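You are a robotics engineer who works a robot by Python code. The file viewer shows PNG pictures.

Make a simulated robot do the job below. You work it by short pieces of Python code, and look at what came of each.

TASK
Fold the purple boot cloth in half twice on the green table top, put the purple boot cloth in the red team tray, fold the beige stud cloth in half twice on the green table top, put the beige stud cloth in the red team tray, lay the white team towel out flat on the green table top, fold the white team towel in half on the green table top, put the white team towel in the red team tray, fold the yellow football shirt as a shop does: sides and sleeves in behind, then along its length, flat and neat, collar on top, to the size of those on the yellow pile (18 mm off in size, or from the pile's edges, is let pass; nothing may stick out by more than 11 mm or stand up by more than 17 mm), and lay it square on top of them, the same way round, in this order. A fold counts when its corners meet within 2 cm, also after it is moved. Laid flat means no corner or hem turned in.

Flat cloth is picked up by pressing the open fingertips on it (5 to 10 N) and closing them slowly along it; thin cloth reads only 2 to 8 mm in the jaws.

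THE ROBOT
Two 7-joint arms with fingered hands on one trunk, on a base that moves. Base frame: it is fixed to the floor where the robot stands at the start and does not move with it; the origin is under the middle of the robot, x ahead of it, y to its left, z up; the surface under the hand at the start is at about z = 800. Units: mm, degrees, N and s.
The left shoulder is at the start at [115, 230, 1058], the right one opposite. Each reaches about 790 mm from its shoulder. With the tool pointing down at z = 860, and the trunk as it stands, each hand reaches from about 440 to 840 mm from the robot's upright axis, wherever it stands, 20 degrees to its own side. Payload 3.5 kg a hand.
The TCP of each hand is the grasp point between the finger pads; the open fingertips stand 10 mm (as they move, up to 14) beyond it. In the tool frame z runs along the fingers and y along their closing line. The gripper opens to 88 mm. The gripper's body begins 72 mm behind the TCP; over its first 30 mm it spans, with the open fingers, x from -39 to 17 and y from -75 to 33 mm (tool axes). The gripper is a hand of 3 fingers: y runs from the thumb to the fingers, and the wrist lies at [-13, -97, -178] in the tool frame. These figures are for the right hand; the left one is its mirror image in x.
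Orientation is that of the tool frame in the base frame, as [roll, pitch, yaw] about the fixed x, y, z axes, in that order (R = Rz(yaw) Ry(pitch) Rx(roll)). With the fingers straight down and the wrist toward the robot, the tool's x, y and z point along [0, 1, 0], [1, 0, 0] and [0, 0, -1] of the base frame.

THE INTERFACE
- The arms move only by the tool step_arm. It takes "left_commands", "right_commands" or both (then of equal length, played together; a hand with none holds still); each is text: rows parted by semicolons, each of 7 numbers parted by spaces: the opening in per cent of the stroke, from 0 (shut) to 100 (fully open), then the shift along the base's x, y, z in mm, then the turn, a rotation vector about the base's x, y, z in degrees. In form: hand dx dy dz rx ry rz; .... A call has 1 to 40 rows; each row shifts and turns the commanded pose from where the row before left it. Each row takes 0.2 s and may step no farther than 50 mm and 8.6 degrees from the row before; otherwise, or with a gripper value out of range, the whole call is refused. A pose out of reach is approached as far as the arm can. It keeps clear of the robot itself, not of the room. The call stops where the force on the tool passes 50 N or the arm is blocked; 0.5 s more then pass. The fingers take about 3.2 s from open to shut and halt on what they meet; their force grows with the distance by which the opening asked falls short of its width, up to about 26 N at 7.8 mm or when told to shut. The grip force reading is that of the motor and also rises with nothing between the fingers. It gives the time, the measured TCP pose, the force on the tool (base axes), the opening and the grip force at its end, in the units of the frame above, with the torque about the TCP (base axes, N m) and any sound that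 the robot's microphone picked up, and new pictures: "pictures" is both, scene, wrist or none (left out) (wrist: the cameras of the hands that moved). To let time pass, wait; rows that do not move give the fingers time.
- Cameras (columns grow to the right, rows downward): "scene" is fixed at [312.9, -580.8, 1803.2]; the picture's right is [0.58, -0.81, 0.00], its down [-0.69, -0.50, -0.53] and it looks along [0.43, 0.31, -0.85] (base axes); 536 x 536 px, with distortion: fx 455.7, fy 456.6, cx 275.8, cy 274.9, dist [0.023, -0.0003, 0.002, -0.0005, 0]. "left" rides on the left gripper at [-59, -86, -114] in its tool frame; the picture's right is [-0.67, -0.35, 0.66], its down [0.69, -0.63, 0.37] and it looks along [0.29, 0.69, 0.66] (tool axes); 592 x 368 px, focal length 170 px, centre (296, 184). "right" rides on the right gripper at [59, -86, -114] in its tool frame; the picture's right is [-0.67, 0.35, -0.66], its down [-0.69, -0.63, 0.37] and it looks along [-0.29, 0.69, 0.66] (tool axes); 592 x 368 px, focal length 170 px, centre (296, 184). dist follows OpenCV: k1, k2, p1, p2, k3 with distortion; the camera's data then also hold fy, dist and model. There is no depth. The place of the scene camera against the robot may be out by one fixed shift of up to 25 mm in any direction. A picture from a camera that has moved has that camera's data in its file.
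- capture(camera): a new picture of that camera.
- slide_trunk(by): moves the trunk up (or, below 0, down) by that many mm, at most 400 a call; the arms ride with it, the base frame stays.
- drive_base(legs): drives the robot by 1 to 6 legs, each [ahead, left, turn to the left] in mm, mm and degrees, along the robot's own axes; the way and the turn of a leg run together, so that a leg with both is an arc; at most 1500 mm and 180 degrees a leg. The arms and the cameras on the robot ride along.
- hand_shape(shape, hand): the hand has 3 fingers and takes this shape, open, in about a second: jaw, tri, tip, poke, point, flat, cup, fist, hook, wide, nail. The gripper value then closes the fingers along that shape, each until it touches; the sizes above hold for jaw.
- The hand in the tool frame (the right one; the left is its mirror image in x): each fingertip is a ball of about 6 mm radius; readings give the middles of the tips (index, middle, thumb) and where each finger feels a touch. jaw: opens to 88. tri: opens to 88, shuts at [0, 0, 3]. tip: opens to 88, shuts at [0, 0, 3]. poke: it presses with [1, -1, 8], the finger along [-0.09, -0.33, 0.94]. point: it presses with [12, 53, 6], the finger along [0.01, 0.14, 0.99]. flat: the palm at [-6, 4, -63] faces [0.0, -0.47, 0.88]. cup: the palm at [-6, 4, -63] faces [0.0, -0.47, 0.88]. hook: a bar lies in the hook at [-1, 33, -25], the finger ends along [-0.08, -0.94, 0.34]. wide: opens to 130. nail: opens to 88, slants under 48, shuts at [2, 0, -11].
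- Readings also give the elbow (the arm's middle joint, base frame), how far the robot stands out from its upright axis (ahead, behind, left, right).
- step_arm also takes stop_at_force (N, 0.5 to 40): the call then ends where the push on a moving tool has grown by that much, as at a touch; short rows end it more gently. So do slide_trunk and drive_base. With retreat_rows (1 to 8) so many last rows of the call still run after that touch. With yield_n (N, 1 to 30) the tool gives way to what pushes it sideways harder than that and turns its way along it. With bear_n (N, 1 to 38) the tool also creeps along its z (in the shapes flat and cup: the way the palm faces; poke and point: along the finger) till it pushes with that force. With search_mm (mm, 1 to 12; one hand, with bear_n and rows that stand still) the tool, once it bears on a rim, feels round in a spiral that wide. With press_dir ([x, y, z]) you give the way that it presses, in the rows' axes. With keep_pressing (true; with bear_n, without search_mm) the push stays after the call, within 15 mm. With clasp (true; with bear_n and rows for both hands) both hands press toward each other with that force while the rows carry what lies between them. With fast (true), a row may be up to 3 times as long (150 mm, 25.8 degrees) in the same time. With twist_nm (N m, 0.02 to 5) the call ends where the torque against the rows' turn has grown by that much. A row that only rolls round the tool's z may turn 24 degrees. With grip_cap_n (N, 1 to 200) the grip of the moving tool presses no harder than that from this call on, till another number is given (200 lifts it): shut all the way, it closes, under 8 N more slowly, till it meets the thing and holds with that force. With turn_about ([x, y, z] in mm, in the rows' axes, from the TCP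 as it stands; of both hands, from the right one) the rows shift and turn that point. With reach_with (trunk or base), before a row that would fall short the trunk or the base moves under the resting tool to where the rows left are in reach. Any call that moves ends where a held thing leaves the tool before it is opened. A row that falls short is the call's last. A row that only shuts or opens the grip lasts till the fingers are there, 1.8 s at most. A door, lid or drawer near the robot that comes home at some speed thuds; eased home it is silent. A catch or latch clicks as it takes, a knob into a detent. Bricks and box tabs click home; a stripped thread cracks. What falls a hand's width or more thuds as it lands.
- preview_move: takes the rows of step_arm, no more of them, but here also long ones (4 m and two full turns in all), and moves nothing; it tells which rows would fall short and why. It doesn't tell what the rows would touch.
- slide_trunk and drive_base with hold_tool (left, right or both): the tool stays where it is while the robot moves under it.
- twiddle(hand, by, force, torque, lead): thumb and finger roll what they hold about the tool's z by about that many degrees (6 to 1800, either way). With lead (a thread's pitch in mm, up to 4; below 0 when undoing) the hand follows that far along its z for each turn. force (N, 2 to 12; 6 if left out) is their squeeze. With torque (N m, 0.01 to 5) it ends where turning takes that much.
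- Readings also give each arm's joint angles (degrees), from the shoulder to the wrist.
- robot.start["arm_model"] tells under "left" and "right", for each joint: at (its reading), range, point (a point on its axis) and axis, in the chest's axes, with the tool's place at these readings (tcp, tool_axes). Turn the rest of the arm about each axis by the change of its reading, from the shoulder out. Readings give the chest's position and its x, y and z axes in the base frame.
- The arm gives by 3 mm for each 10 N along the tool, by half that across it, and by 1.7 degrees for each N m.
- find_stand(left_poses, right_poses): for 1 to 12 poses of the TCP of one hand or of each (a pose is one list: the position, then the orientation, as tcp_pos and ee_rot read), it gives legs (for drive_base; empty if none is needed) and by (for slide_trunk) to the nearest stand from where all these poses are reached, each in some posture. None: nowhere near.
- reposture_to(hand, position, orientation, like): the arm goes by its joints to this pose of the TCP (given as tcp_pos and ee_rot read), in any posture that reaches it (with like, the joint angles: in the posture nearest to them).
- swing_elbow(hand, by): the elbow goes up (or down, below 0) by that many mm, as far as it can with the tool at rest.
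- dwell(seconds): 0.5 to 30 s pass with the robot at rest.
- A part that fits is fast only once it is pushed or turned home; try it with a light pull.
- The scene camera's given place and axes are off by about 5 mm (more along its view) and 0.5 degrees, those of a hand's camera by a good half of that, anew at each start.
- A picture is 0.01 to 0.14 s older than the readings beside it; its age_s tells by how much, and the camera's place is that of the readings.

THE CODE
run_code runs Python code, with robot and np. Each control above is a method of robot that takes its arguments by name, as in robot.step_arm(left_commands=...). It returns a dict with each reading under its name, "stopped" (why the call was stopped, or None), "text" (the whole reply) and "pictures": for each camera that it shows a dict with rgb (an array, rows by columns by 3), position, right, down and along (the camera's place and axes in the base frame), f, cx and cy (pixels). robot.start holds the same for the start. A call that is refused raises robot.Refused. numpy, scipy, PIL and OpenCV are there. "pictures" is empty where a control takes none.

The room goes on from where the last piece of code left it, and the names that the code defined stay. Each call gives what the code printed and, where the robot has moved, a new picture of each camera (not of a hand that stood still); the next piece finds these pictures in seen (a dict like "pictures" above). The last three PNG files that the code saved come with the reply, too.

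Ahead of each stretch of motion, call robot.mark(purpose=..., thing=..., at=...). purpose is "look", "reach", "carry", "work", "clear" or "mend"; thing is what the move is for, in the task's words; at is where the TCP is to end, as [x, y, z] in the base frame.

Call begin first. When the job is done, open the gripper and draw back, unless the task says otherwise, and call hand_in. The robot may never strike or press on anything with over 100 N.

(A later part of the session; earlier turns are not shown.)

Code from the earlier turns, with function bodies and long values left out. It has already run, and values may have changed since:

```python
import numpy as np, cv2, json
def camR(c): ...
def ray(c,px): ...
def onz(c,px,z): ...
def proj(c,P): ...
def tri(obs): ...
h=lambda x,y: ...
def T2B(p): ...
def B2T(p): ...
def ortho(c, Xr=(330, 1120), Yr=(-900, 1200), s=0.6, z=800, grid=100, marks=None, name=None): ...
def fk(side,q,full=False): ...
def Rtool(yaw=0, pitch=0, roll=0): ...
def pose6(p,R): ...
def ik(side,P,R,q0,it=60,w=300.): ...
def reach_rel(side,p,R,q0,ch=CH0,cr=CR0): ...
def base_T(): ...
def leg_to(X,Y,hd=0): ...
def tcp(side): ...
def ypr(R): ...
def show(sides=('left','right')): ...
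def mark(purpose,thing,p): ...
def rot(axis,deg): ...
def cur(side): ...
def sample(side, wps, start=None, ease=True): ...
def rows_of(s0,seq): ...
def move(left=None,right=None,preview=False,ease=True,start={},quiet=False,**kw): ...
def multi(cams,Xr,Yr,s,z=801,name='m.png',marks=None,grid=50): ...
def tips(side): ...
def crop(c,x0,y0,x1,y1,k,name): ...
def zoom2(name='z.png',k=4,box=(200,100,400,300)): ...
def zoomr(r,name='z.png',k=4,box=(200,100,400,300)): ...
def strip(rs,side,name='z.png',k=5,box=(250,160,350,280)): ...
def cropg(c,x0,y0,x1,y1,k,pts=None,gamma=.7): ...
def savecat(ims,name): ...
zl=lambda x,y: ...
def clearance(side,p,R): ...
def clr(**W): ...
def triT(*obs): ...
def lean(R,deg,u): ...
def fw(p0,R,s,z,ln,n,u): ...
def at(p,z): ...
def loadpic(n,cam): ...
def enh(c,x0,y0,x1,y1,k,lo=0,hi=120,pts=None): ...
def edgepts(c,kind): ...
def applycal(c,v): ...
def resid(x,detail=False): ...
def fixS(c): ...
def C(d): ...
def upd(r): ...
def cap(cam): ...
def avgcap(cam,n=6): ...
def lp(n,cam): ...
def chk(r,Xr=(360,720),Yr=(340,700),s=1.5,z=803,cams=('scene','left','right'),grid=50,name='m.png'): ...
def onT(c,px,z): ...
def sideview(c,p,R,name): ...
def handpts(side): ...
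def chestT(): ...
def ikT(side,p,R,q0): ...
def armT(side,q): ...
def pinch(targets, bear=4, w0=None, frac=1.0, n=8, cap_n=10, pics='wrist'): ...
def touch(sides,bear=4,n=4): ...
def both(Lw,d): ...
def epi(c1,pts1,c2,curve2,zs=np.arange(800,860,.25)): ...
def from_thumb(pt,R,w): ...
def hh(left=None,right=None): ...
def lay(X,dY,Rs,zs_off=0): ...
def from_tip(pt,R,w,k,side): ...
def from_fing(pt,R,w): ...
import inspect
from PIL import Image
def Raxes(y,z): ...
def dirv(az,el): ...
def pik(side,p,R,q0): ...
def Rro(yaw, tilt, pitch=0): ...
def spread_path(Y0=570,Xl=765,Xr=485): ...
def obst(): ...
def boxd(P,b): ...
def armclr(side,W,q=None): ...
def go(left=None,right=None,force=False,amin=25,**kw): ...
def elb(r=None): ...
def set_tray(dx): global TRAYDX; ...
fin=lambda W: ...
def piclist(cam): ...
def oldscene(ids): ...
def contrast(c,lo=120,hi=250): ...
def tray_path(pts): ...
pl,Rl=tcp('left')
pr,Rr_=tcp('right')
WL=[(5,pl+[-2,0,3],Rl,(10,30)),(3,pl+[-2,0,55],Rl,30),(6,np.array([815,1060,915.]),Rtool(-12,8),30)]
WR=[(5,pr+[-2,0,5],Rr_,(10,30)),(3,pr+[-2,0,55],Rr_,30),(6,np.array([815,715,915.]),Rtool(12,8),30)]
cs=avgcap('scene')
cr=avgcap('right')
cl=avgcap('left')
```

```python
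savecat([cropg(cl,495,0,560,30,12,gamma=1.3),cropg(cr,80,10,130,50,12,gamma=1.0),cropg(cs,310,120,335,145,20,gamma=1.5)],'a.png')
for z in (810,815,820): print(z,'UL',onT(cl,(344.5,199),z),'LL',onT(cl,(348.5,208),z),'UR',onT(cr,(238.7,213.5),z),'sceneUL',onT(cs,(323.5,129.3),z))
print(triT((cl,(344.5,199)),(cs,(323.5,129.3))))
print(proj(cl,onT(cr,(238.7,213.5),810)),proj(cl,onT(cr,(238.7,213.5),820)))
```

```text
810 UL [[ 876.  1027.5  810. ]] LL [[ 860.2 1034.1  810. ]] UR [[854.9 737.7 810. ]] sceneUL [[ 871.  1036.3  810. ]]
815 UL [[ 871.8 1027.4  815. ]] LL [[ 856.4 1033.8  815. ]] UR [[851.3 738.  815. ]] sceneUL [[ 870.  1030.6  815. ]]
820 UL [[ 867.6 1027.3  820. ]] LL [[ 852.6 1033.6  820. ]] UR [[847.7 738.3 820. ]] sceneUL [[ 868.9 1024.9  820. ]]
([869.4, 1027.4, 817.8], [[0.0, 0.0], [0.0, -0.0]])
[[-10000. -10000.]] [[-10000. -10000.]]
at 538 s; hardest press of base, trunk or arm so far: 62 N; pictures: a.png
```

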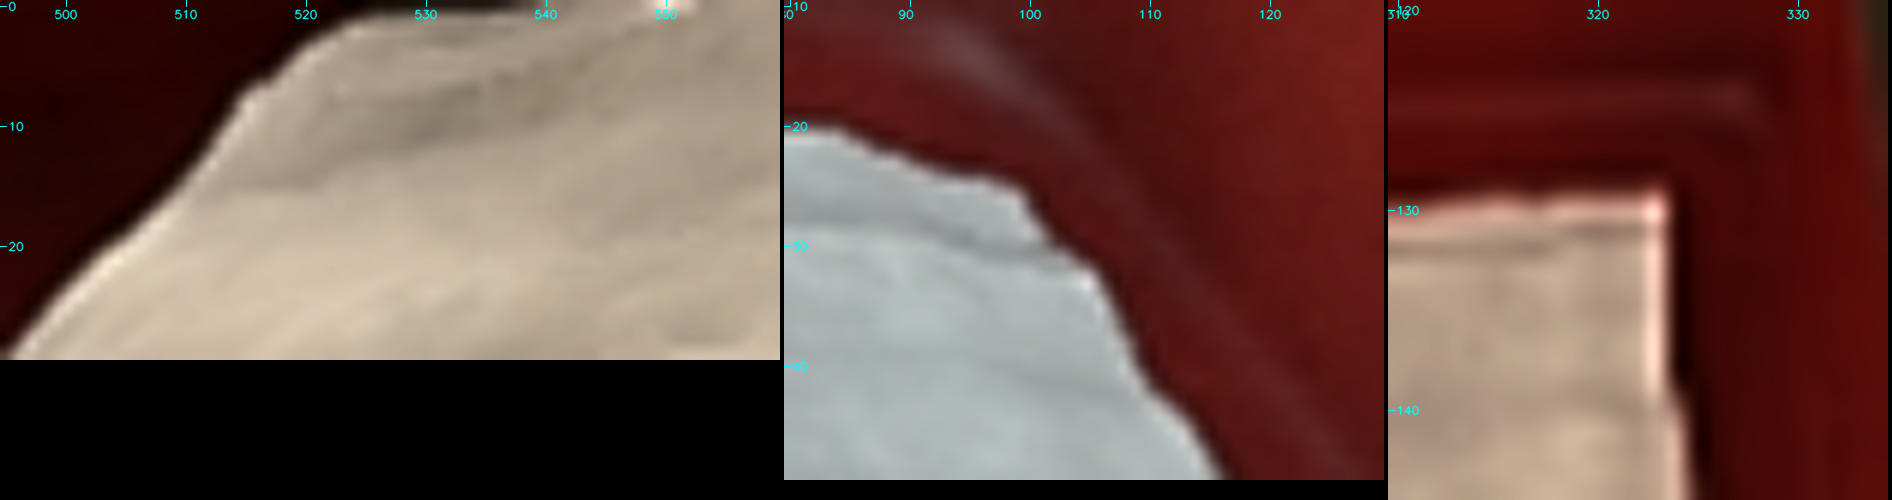

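```python
def findpics(cam,posT,tol=6):
    out=[]
    for i in piclist(cam):
        j=json.load(open('pics/%03d_%s.json'%(i,cam)))
        if np.linalg.norm(B2T(np.array(j['position']))-posT)<tol: out.append(i)
    return out
def campos(side,p,R): return np.array(p)+R@np.array([-59 if side=='left' else 59,-86,-114.])
def oldcam(cam,ids):
    c=loadpic(ids[-1],cam); c['rgb']=np.mean([np.array(Image.open('pics/%03d_%s.png'%(i,cam)).convert('RGB'),float) for i in ids],0).astype(np.uint8)
    return c
i1=findpics('left',campos('left',[500.2,861,943],Rtool(0,5.8))); i2=findpics('left',campos('left',[427.8,907,899.4],Rtool(-28,6)))
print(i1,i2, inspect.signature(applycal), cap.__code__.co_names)
o1=oldcam('left',i1); o2=oldcam('left',i2)
savecat([cropg(o1,260,110,470,300,5,gamma=0.7),cropg(o2,240,100,390,310,4,gamma=0.7)],'a.png')
```

```text
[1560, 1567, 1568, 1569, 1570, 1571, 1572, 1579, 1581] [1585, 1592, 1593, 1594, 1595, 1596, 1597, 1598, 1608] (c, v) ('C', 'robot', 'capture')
at 538 s; hardest press of base, trunk or arm so far: 62 N; pictures: a.png
```

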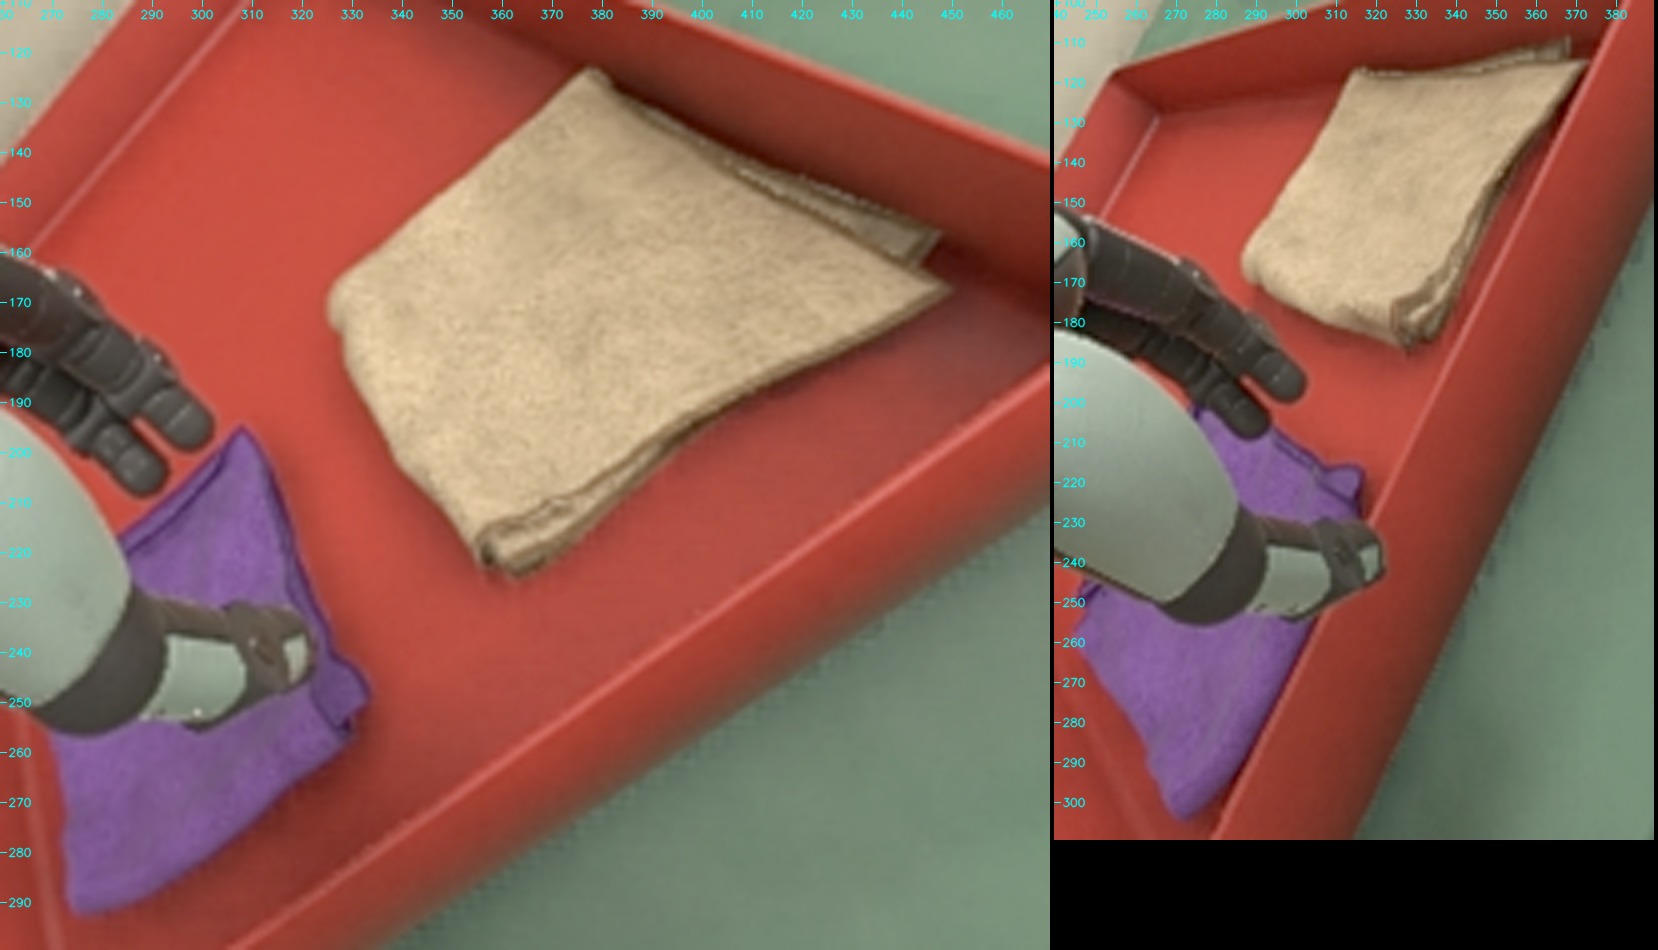

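```python
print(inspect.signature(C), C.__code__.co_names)
def oldc(cam,ids):
    c=oldcam(cam,ids)
    try: return C(c,cam)
    except TypeError: return C(cam,c)
o1=oldc('left',i1); o2=oldc('left',i2)
savecat([cropg(o1,420,140,460,180,20,gamma=0.7),cropg(o2,350,100,385,130,22,gamma=0.7)],'a.png')
for z in (806,812,818): print(z,onT(o1,(449.5,167),z),onT(o1,(448,156),z),'|',onT(o2,(373,114.5),z)+[36.5,0,0],onT(o2,(369,108.5),z)+[36.5,0,0])
```

```text
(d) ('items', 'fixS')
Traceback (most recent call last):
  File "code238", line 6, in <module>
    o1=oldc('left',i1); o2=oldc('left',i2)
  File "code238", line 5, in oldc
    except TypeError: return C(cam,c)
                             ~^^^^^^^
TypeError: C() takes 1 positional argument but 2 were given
at 538 s; hardest press of base, trunk or arm so far: 62 N; pictures: none, as the robot has not moved
```

```python
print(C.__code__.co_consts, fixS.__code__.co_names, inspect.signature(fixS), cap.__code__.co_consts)
def oldc(cam,ids): return C({cam:oldcam(cam,ids)})[cam]
o1=oldc('left',i1); o2=oldc('left',i2)
savecat([cropg(o1,420,140,460,180,20,gamma=0.7),cropg(o2,350,100,385,130,22,gamma=0.7)],'a.png')
for z in (806,812,818): print(z,onT(o1,(449.5,167),z),onT(o1,(448,156),z),'|',onT(o2,(373,114.5),z)+[36.5,0,0],onT(o2,(369,108.5),z)+[36.5,0,0])
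```

```text
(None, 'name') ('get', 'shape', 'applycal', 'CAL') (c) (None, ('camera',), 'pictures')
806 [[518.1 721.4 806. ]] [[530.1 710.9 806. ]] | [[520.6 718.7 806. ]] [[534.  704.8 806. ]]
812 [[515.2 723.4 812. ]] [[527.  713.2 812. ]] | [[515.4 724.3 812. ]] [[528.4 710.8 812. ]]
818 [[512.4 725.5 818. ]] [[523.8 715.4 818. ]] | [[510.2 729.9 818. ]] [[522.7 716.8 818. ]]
at 538 s; hardest press of base, trunk or arm so far: 62 N; pictures: a.png
```

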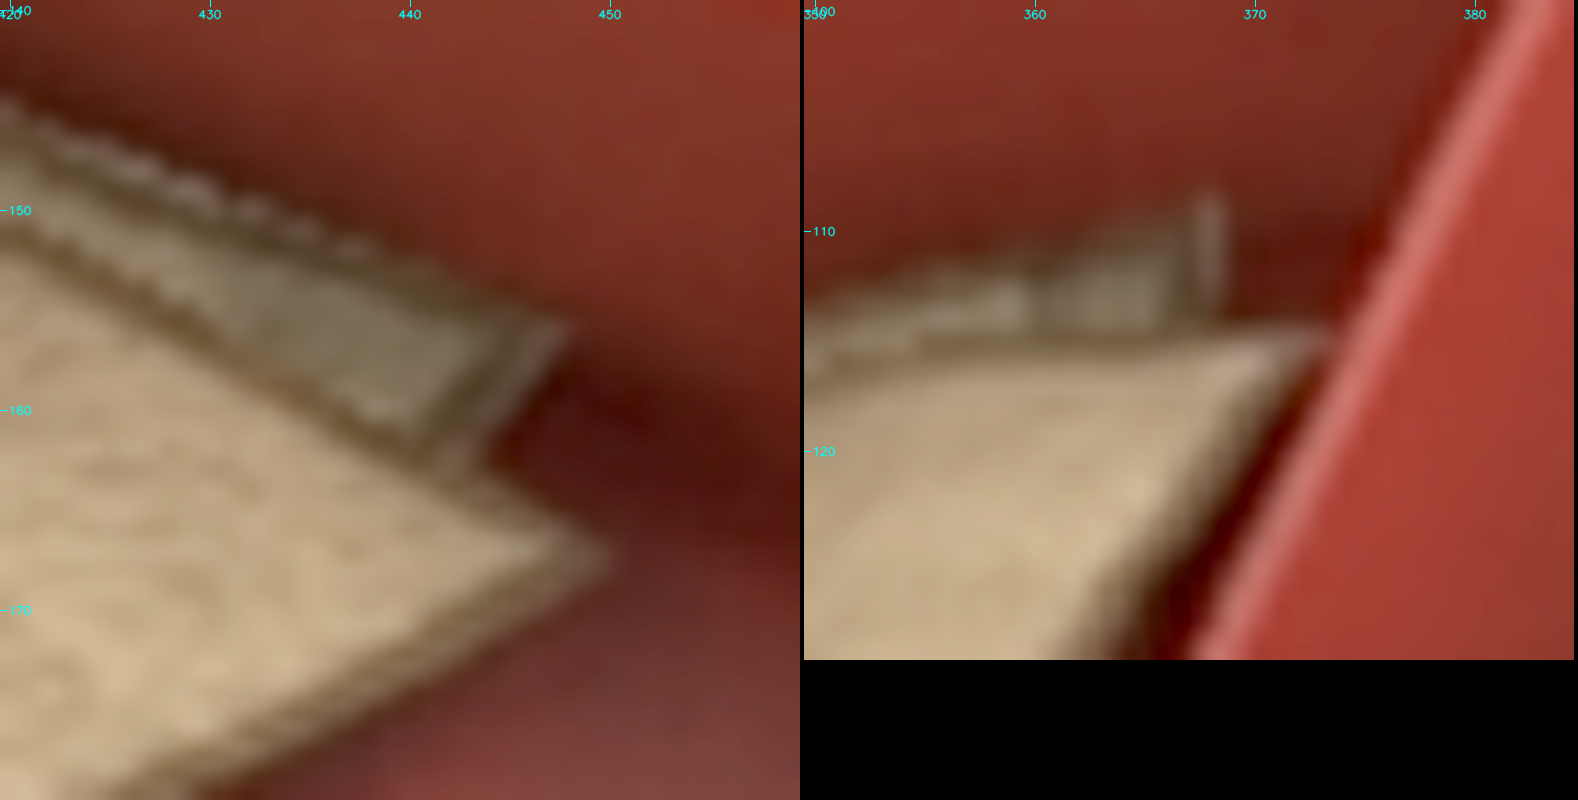

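```python
mark('reach','yellow football shirt',[780,150,980])
WL=[(4,np.array([770,1060,980.]),Rtool(-12,5),40)]
WR=[(4,np.array([750,715,980.]),Rtool(12,0),40)]
r=go(left=WL,right=WR,quiet=True)
r=robot.drive_base(legs=[leg_to(70,-40,0.0)]); upd(r); show(); elb()
cs=avgcap('scene'); cr=avgcap('right'); cl=avgcap('left')
Image.fromarray(cr['rgb']).resize((1776,1104),Image.LANCZOS).save('r.png')
Image.fromarray(cl['rgb']).resize((1776,1104),Image.LANCZOS).save('l.png')
```

```text
left forearm clr (138, 'tray', 0) elbow [ 438. 1207. 1009.] ikerr 0.5
right forearm clr (185, 'tray', 0) elbow [ 433.  525. 1073.] ikerr 0.7
left clearance (88.1, 'trayL5')
right clearance (86.2, 'trayR5')
  >> ["left joints allow a turn about the tool's z of: [70.0, -100.0]", "right joints allow a turn about the tool's z of: [100.0, -70.0]", 'hardest press of base, trunk or arm so far: 62 N', 'stops so far: 1']
   elbows [[436.0, 1208.0, 1009.0], [431.0, 522.0, 1073.0]]
t 544.4 stopped None base [ 57.2 -52.   -1. ] chest z 1131.4
  left [737.1  99.1 979.6] ypr [-13.    4.9   0. ] w 38.2 gf 0.1 F [0.3 1.5 0.4] q [65, 28, -15, 79, 62, -101, 47]
  right [ 712.4 -245.8  979.7] ypr [11.2  0.1  0.1] w 37.4 gf 0.1 F [-0.7 -0.7  1.9] q [73, 45, -38, 81, 81, -91, 55]
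   elbows [[406.0, 251.0, 1009.0], [390.0, -434.0, 1073.0]]
at 544 s; hardest press of base, trunk or arm so far: 62 N; pictures: scene, right, left, r.png, l.png
```

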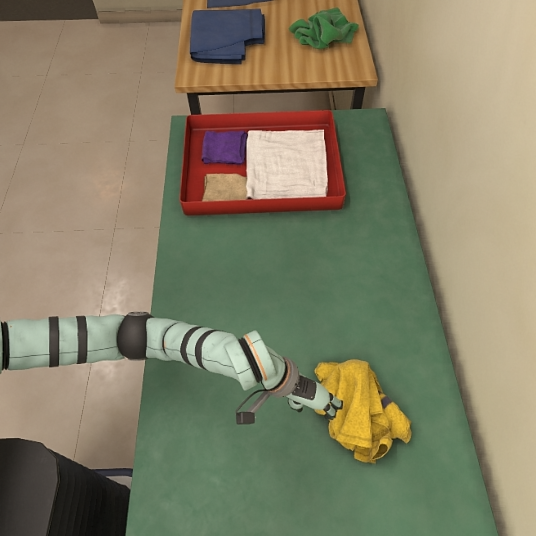

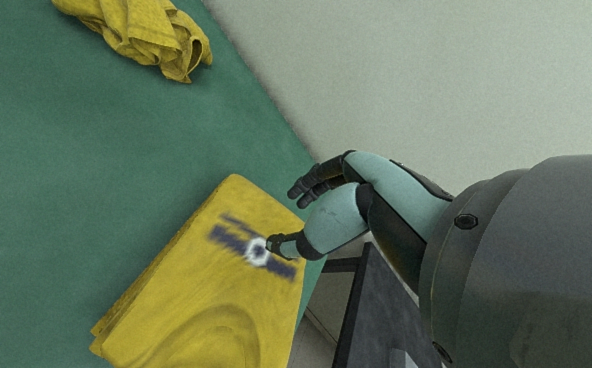

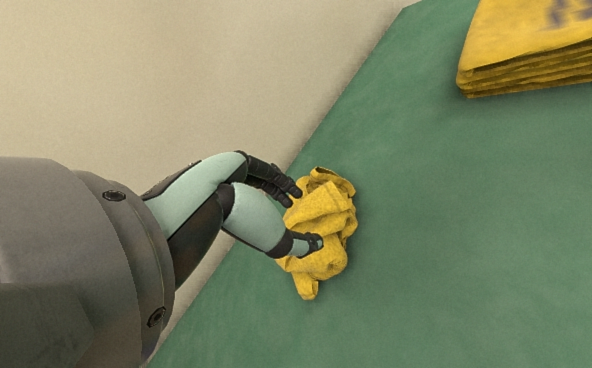

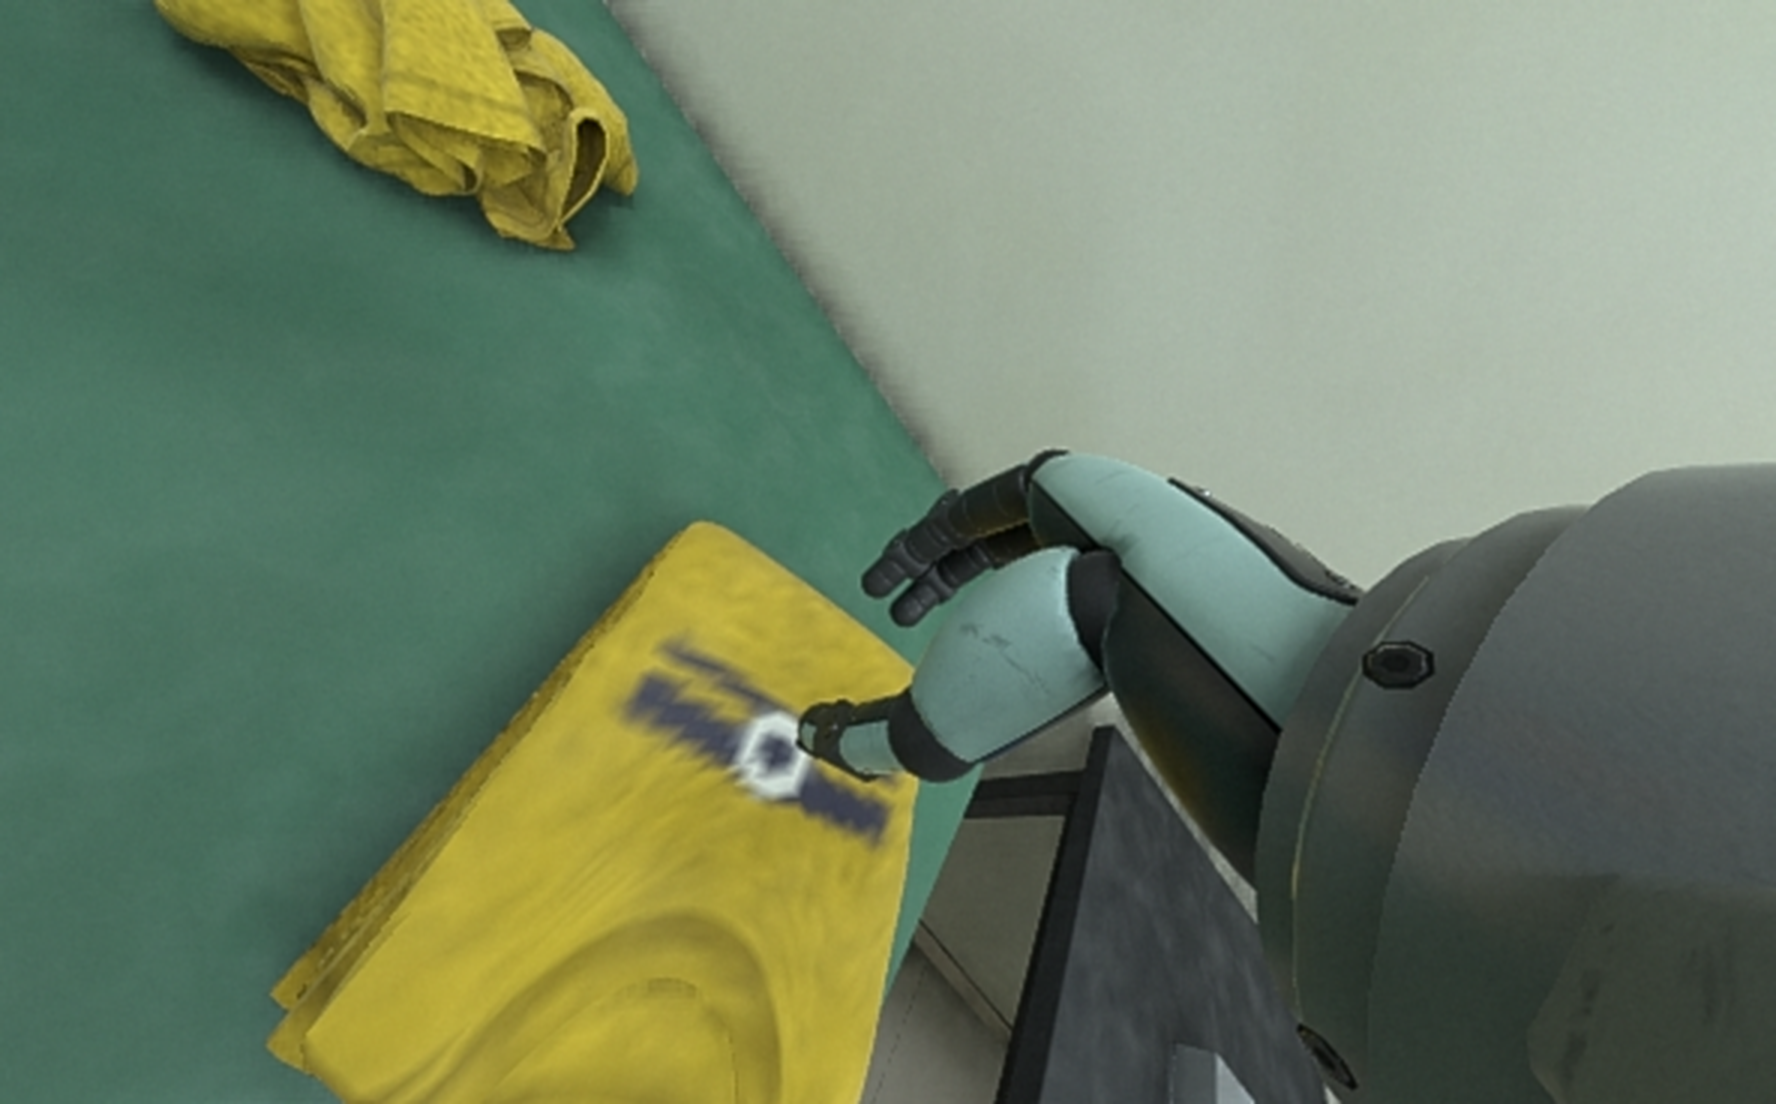

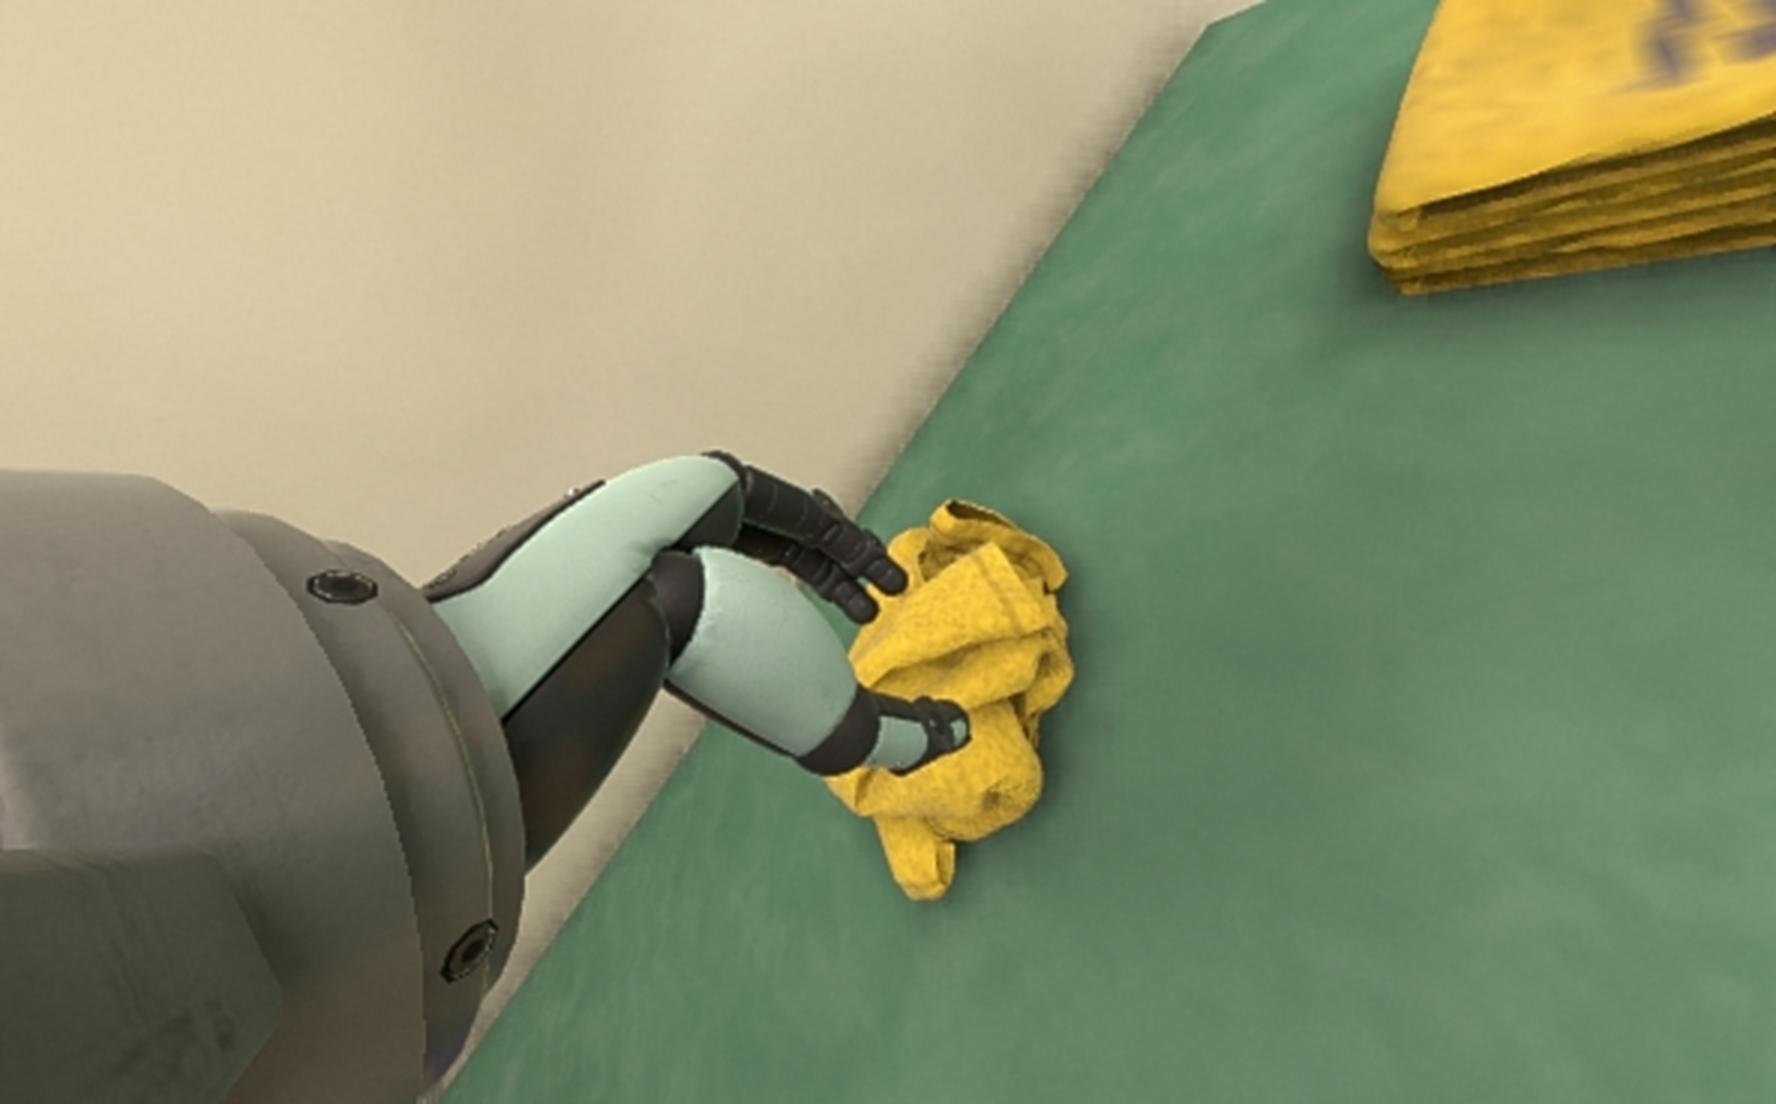

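```python
PILE_R1=cr; PILE_L1=cl
print(triT((cl,(461,68)),(cr,(233,175))), onT(cl,(468,97),802))
# print marks
print(triT((cl,(555,25)),(cr,(222,217))))
multi([cl,cr],(540,900),(-460,-100),1.8,z=850)
```

```text
([784.3, -175.1, 851.5], [[1.9, 0.6], [1.3, -0.9]]) [[ 779.3 -171.2  802. ]]
([724.7, -216.7, 855.6], [[2.4, 0.2], [1.2, -0.9]])
at 544 s; hardest press of base, trunk or arm so far: 62 N; pictures: m.png
```

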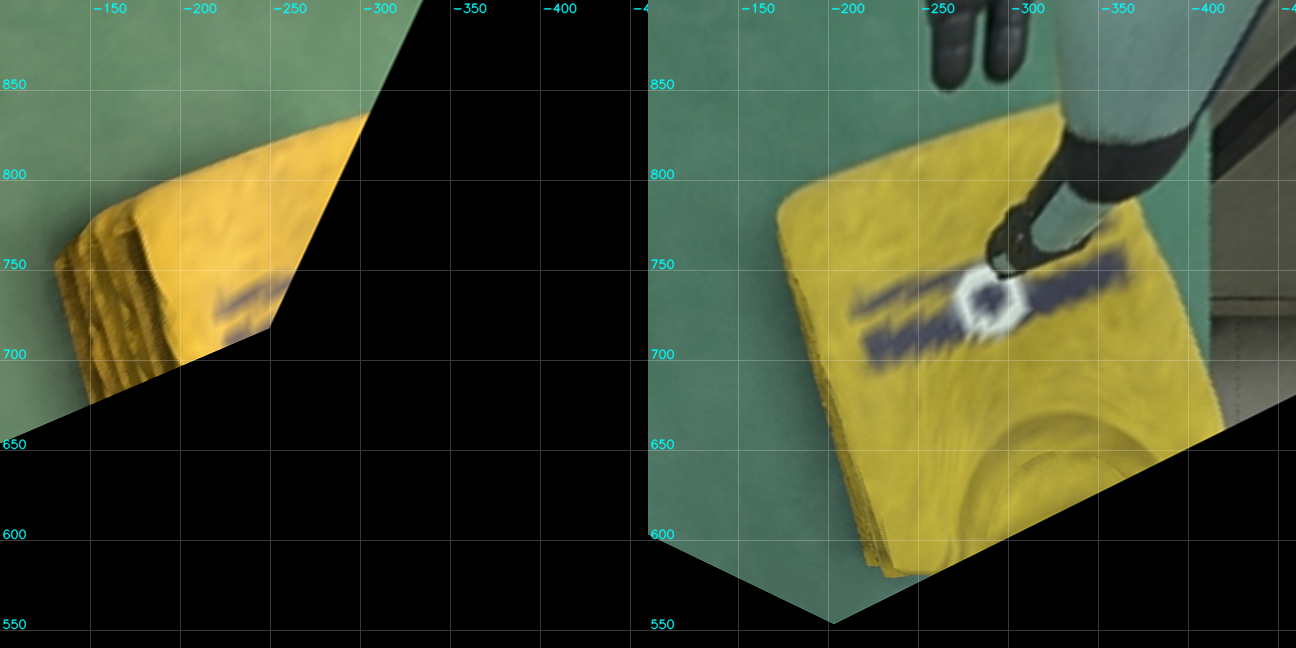

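```python
def enh2(im,g=1.6):
    return im
o=oldscene([1560+0] if False else [i for i in piclist('scene') if 1540<=i<=1566][-6:])
savecat([cropg(o,305,350,420,470,9,gamma=1.2)],'a.png')
savecat([cropg(cl,265,155,370,305,7,gamma=1.3),cropg(cr,45,0,220,90,6,gamma=1.1)],'b.png')
```

```text
at 544 s; hardest press of base, trunk or arm so far: 62 N; pictures: a.png, b.png
```

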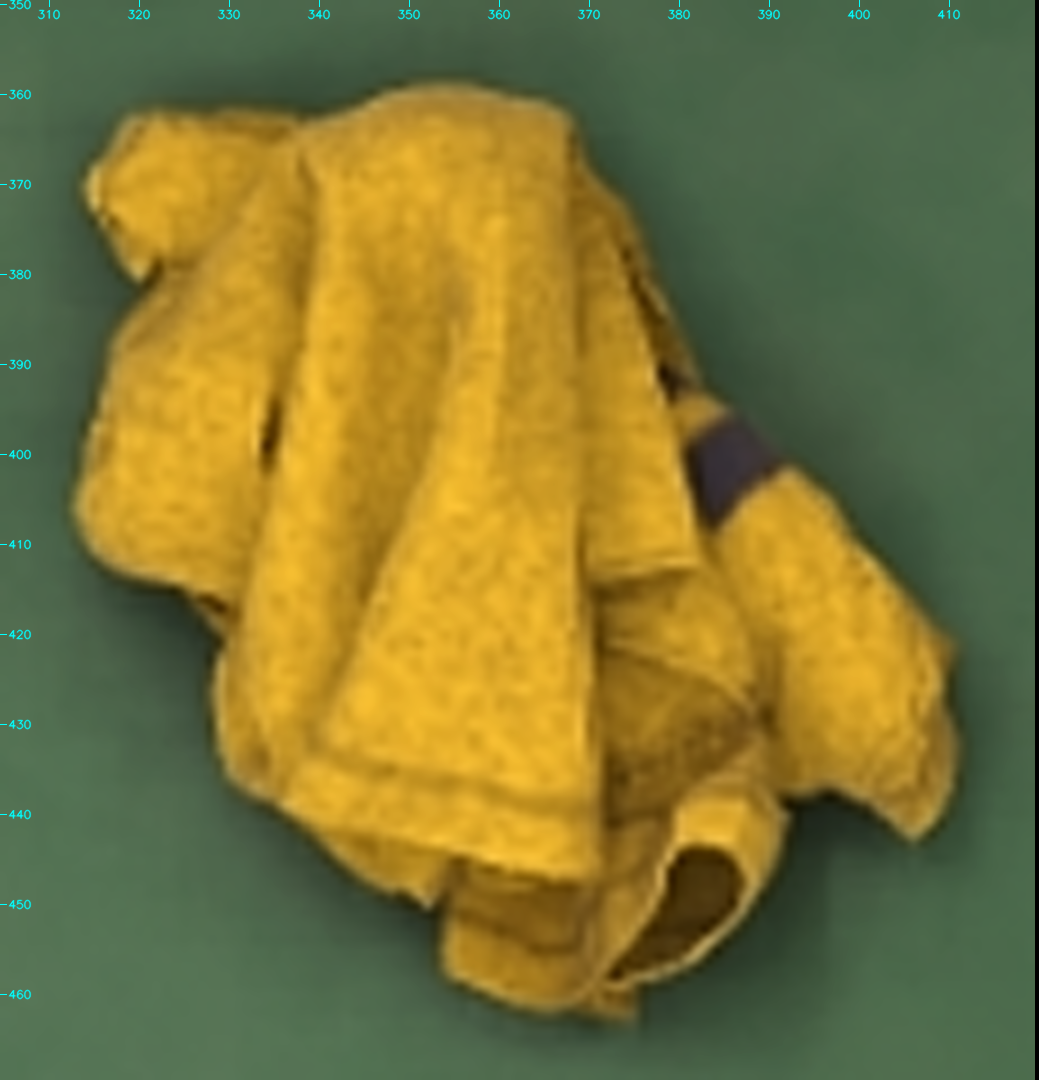

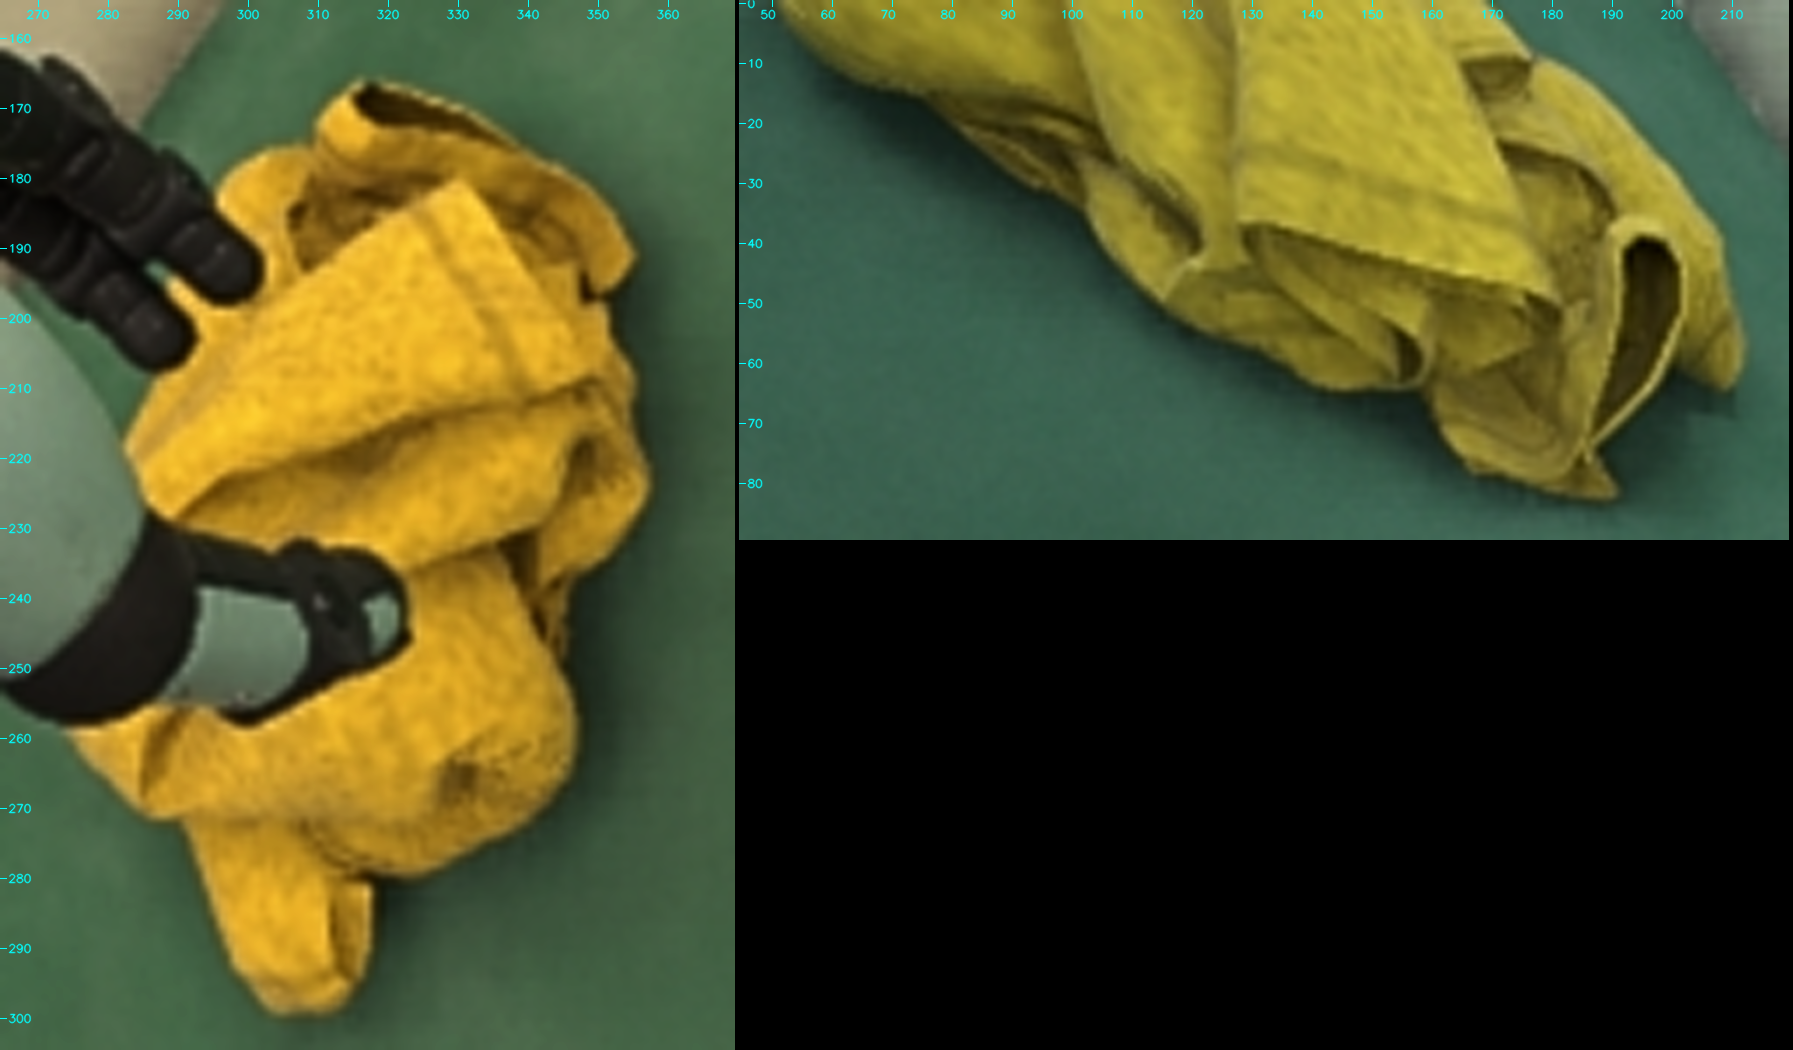

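```python
for nm,a_,b_,c_ in [('corner',(371,446.5),(331,180),(180,50)),('hem near',(338,439),(349,209),(128,37)),('stitch far',(371,440),(323,184),(175,38)),('loop top',(385,438),(314,167),(195,37)),('tip',(375,462),None,(190,82)),('far tip',(406,442),None,(209,64)),('hem2',(382,411),None,(176,10)),('near sleeve',(315,370),(309,299),None)]:
    obs=[(o,a_)]+([(cl,b_)] if b_ else [])+([(cr,c_)] if c_ else [])
    print(nm,triT(*obs))
# earlier close views of the heap from the right hand
ids=findpics('right',campos('right',[791.8,312.9,878.9],Rtool(0,0))); o3=oldc('right',ids)
ids=findpics('right',campos('right',[784.8,324.8,844.8],Rtool(-5.8,-3.7))); o4=oldc('right',ids)
savecat([cropg(o3,270,220,410,345,6,gamma=1.0),cropg(o4,300,215,430,330,6,gamma=1.0)],'a.png')
```

```text
corner ([858.4, 54.5, 850.7], [[-0.6, 0.4], [-0.8, 0.3], [0.6, 0.5]])
hem near ([794.7, 74.9, 844.1], [[-0.7, -0.4], [-0.7, -0.6], [0.5, 1.0]])
stitch far ([858.4, 67.4, 859.8], [[-0.9, -0.8], [0.2, -0.1], [1.4, 0.8]])
loop top ([882.7, 57.8, 879.5], [[-0.1, 3.5], [-1.1, 3.0], [1.2, -1.7]])
tip ([873.3, 33.5, 801.9], [[0.1, 0.0], [-0.1, -0.0]])
far tip ([943.1, 68.2, 810.9], [[-0.1, -0.1], [0.1, 0.0]])
hem2 ([890.5, 118.6, 869.7], [[0.4, 0.3], [-0.7, -0.4]])
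near sleeve ([764.6, 232.7, 818.8], [[-0.5, -0.7], [0.4, -1.3]])
at 544 s; hardest press of base, trunk or arm so far: 62 N; pictures: a.png
```

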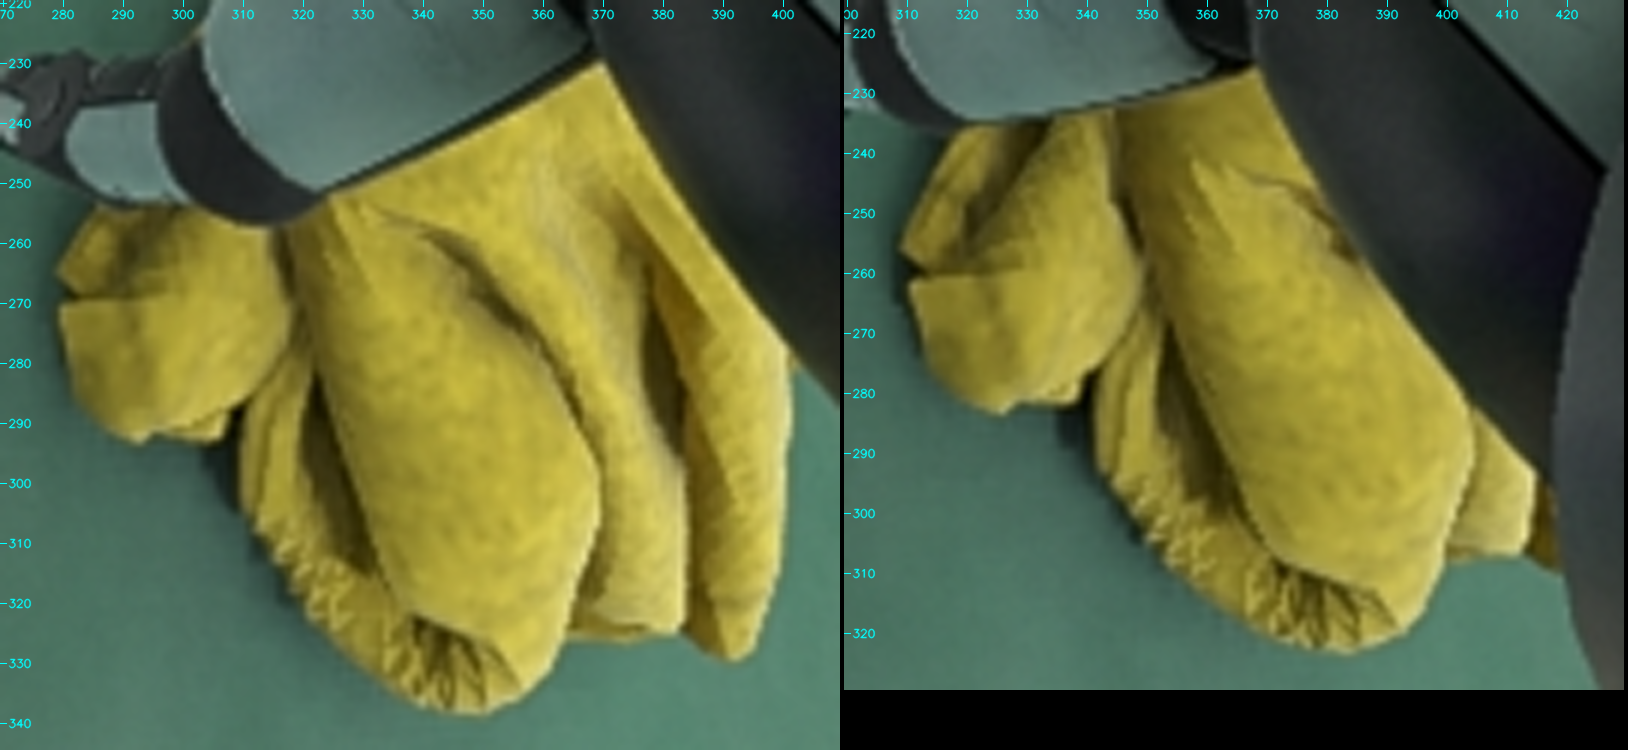

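```python
mark('reach','yellow football shirt',[849,73,851])
r=robot.drive_base(legs=[leg_to(92,150,0.0)]); upd(r)
r=robot.slide_trunk(by=-55); upd(r); show(); elb()
Rg=Rtool(45,22); g=np.array([849,73,851.])
WR=[(7,g+[-10,-10,45],Rg,50)]
WL=[(7,np.array([700,380,960.]),Rtool(-30,5),40)]
print(armclr('right',WR+[(3,g,Rg,50)]))
r=go(left=WL,right=WR,pictures='both'); show()
cs=avgcap('scene'); cr=avgcap('right'); cl=avgcap('left')
savecat([cropg(cr,190,140,360,310,6,pts=[g],gamma=1.0),cropg(cs,305,350,420,470,7,pts=[g],gamma=1.1)],'a.png')
```

```text
t 547.9 stopped None base [ 9.160e+01  1.439e+02 -1.000e-01] chest z 1071.5
  left [769.9 305.6 926.5] ypr [-12.1   4.8   0.2] w 38.2 gf 0.0 F [-0.3 -0.3 -0.4] q [68, 32, -16, 87, 67, -106, 54]
  right [750.8 -40.  926.1] ypr [12.1 -0.   0.1] w 37.4 gf 0.0 F [ 1.6 -0.5  1.1] q [76, 51, -39, 88, 84, -94, 61]
   elbows [[454.0, 469.0, 943.0], [446.0, -250.0, 1018.0]]
((57, 'pile', 9), array([ 474., -135.,  963.]), array([ 75.,  25., -30.,  47.,  88., -51., -20.]), 0.9)
left forearm clr (89, 'table', 3) elbow [415. 546. 941.] ikerr 0.8
right forearm clr (74, 'pile', 6) elbow [ 474. -160.  975.] ikerr 0.2
left clearance (145.1, 'table5')
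right clearance (109.2, 'table4')
left 7 rows, max step [22.9  2.6]
right 7 rows, max step [29.6  5.6]
t 550.3 stopped None base [ 91.5 143.9   0. ] chest z 1071.5
  left [700.7 380.7 958.3] ypr [-29.7   5.   -0.2] w 38.2 gf 0.0 F [-0.   0.6  1. ] q [58, 46, -5, 100, 94, -111, 40]
  right [840.1  63.7 893.7] ypr [44.9 22.1 -0.2] w 49.5 gf 0.1 F [-0.5 -0.1  2.1] q [76, 31, -31, 58, 87, -56, -9]
  >> ["left joints allow a turn about the tool's z of: [90.0, -90.0]", "right joints allow a turn about the tool's z of: [120.0, -30.0]", 'hardest press of base, trunk or arm so far: 62 N', 'stops so far: 1']
   elbows [[411.0, 549.0, 945.0], [471.0, -163.0, 974.0]]
t 550.3 stopped None base [ 91.5 143.9   0. ] chest z 1071.5
  left [700.7 380.7 958.3] ypr [-29.7   5.   -0.2] w 38.2 gf 0.0 F [-0.   0.6  1. ] q [58, 46, -5, 100, 94, -111, 40]
  right [840.1  63.7 893.7] ypr [44.9 22.1 -0.2] w 49.5 gf 0.1 F [-0.5 -0.1  2.1] q [76, 31, -31, 58, 87, -56, -9]
at 550 s; hardest press of base, trunk or arm so far: 62 N; pictures: scene, right, left, a.png
```

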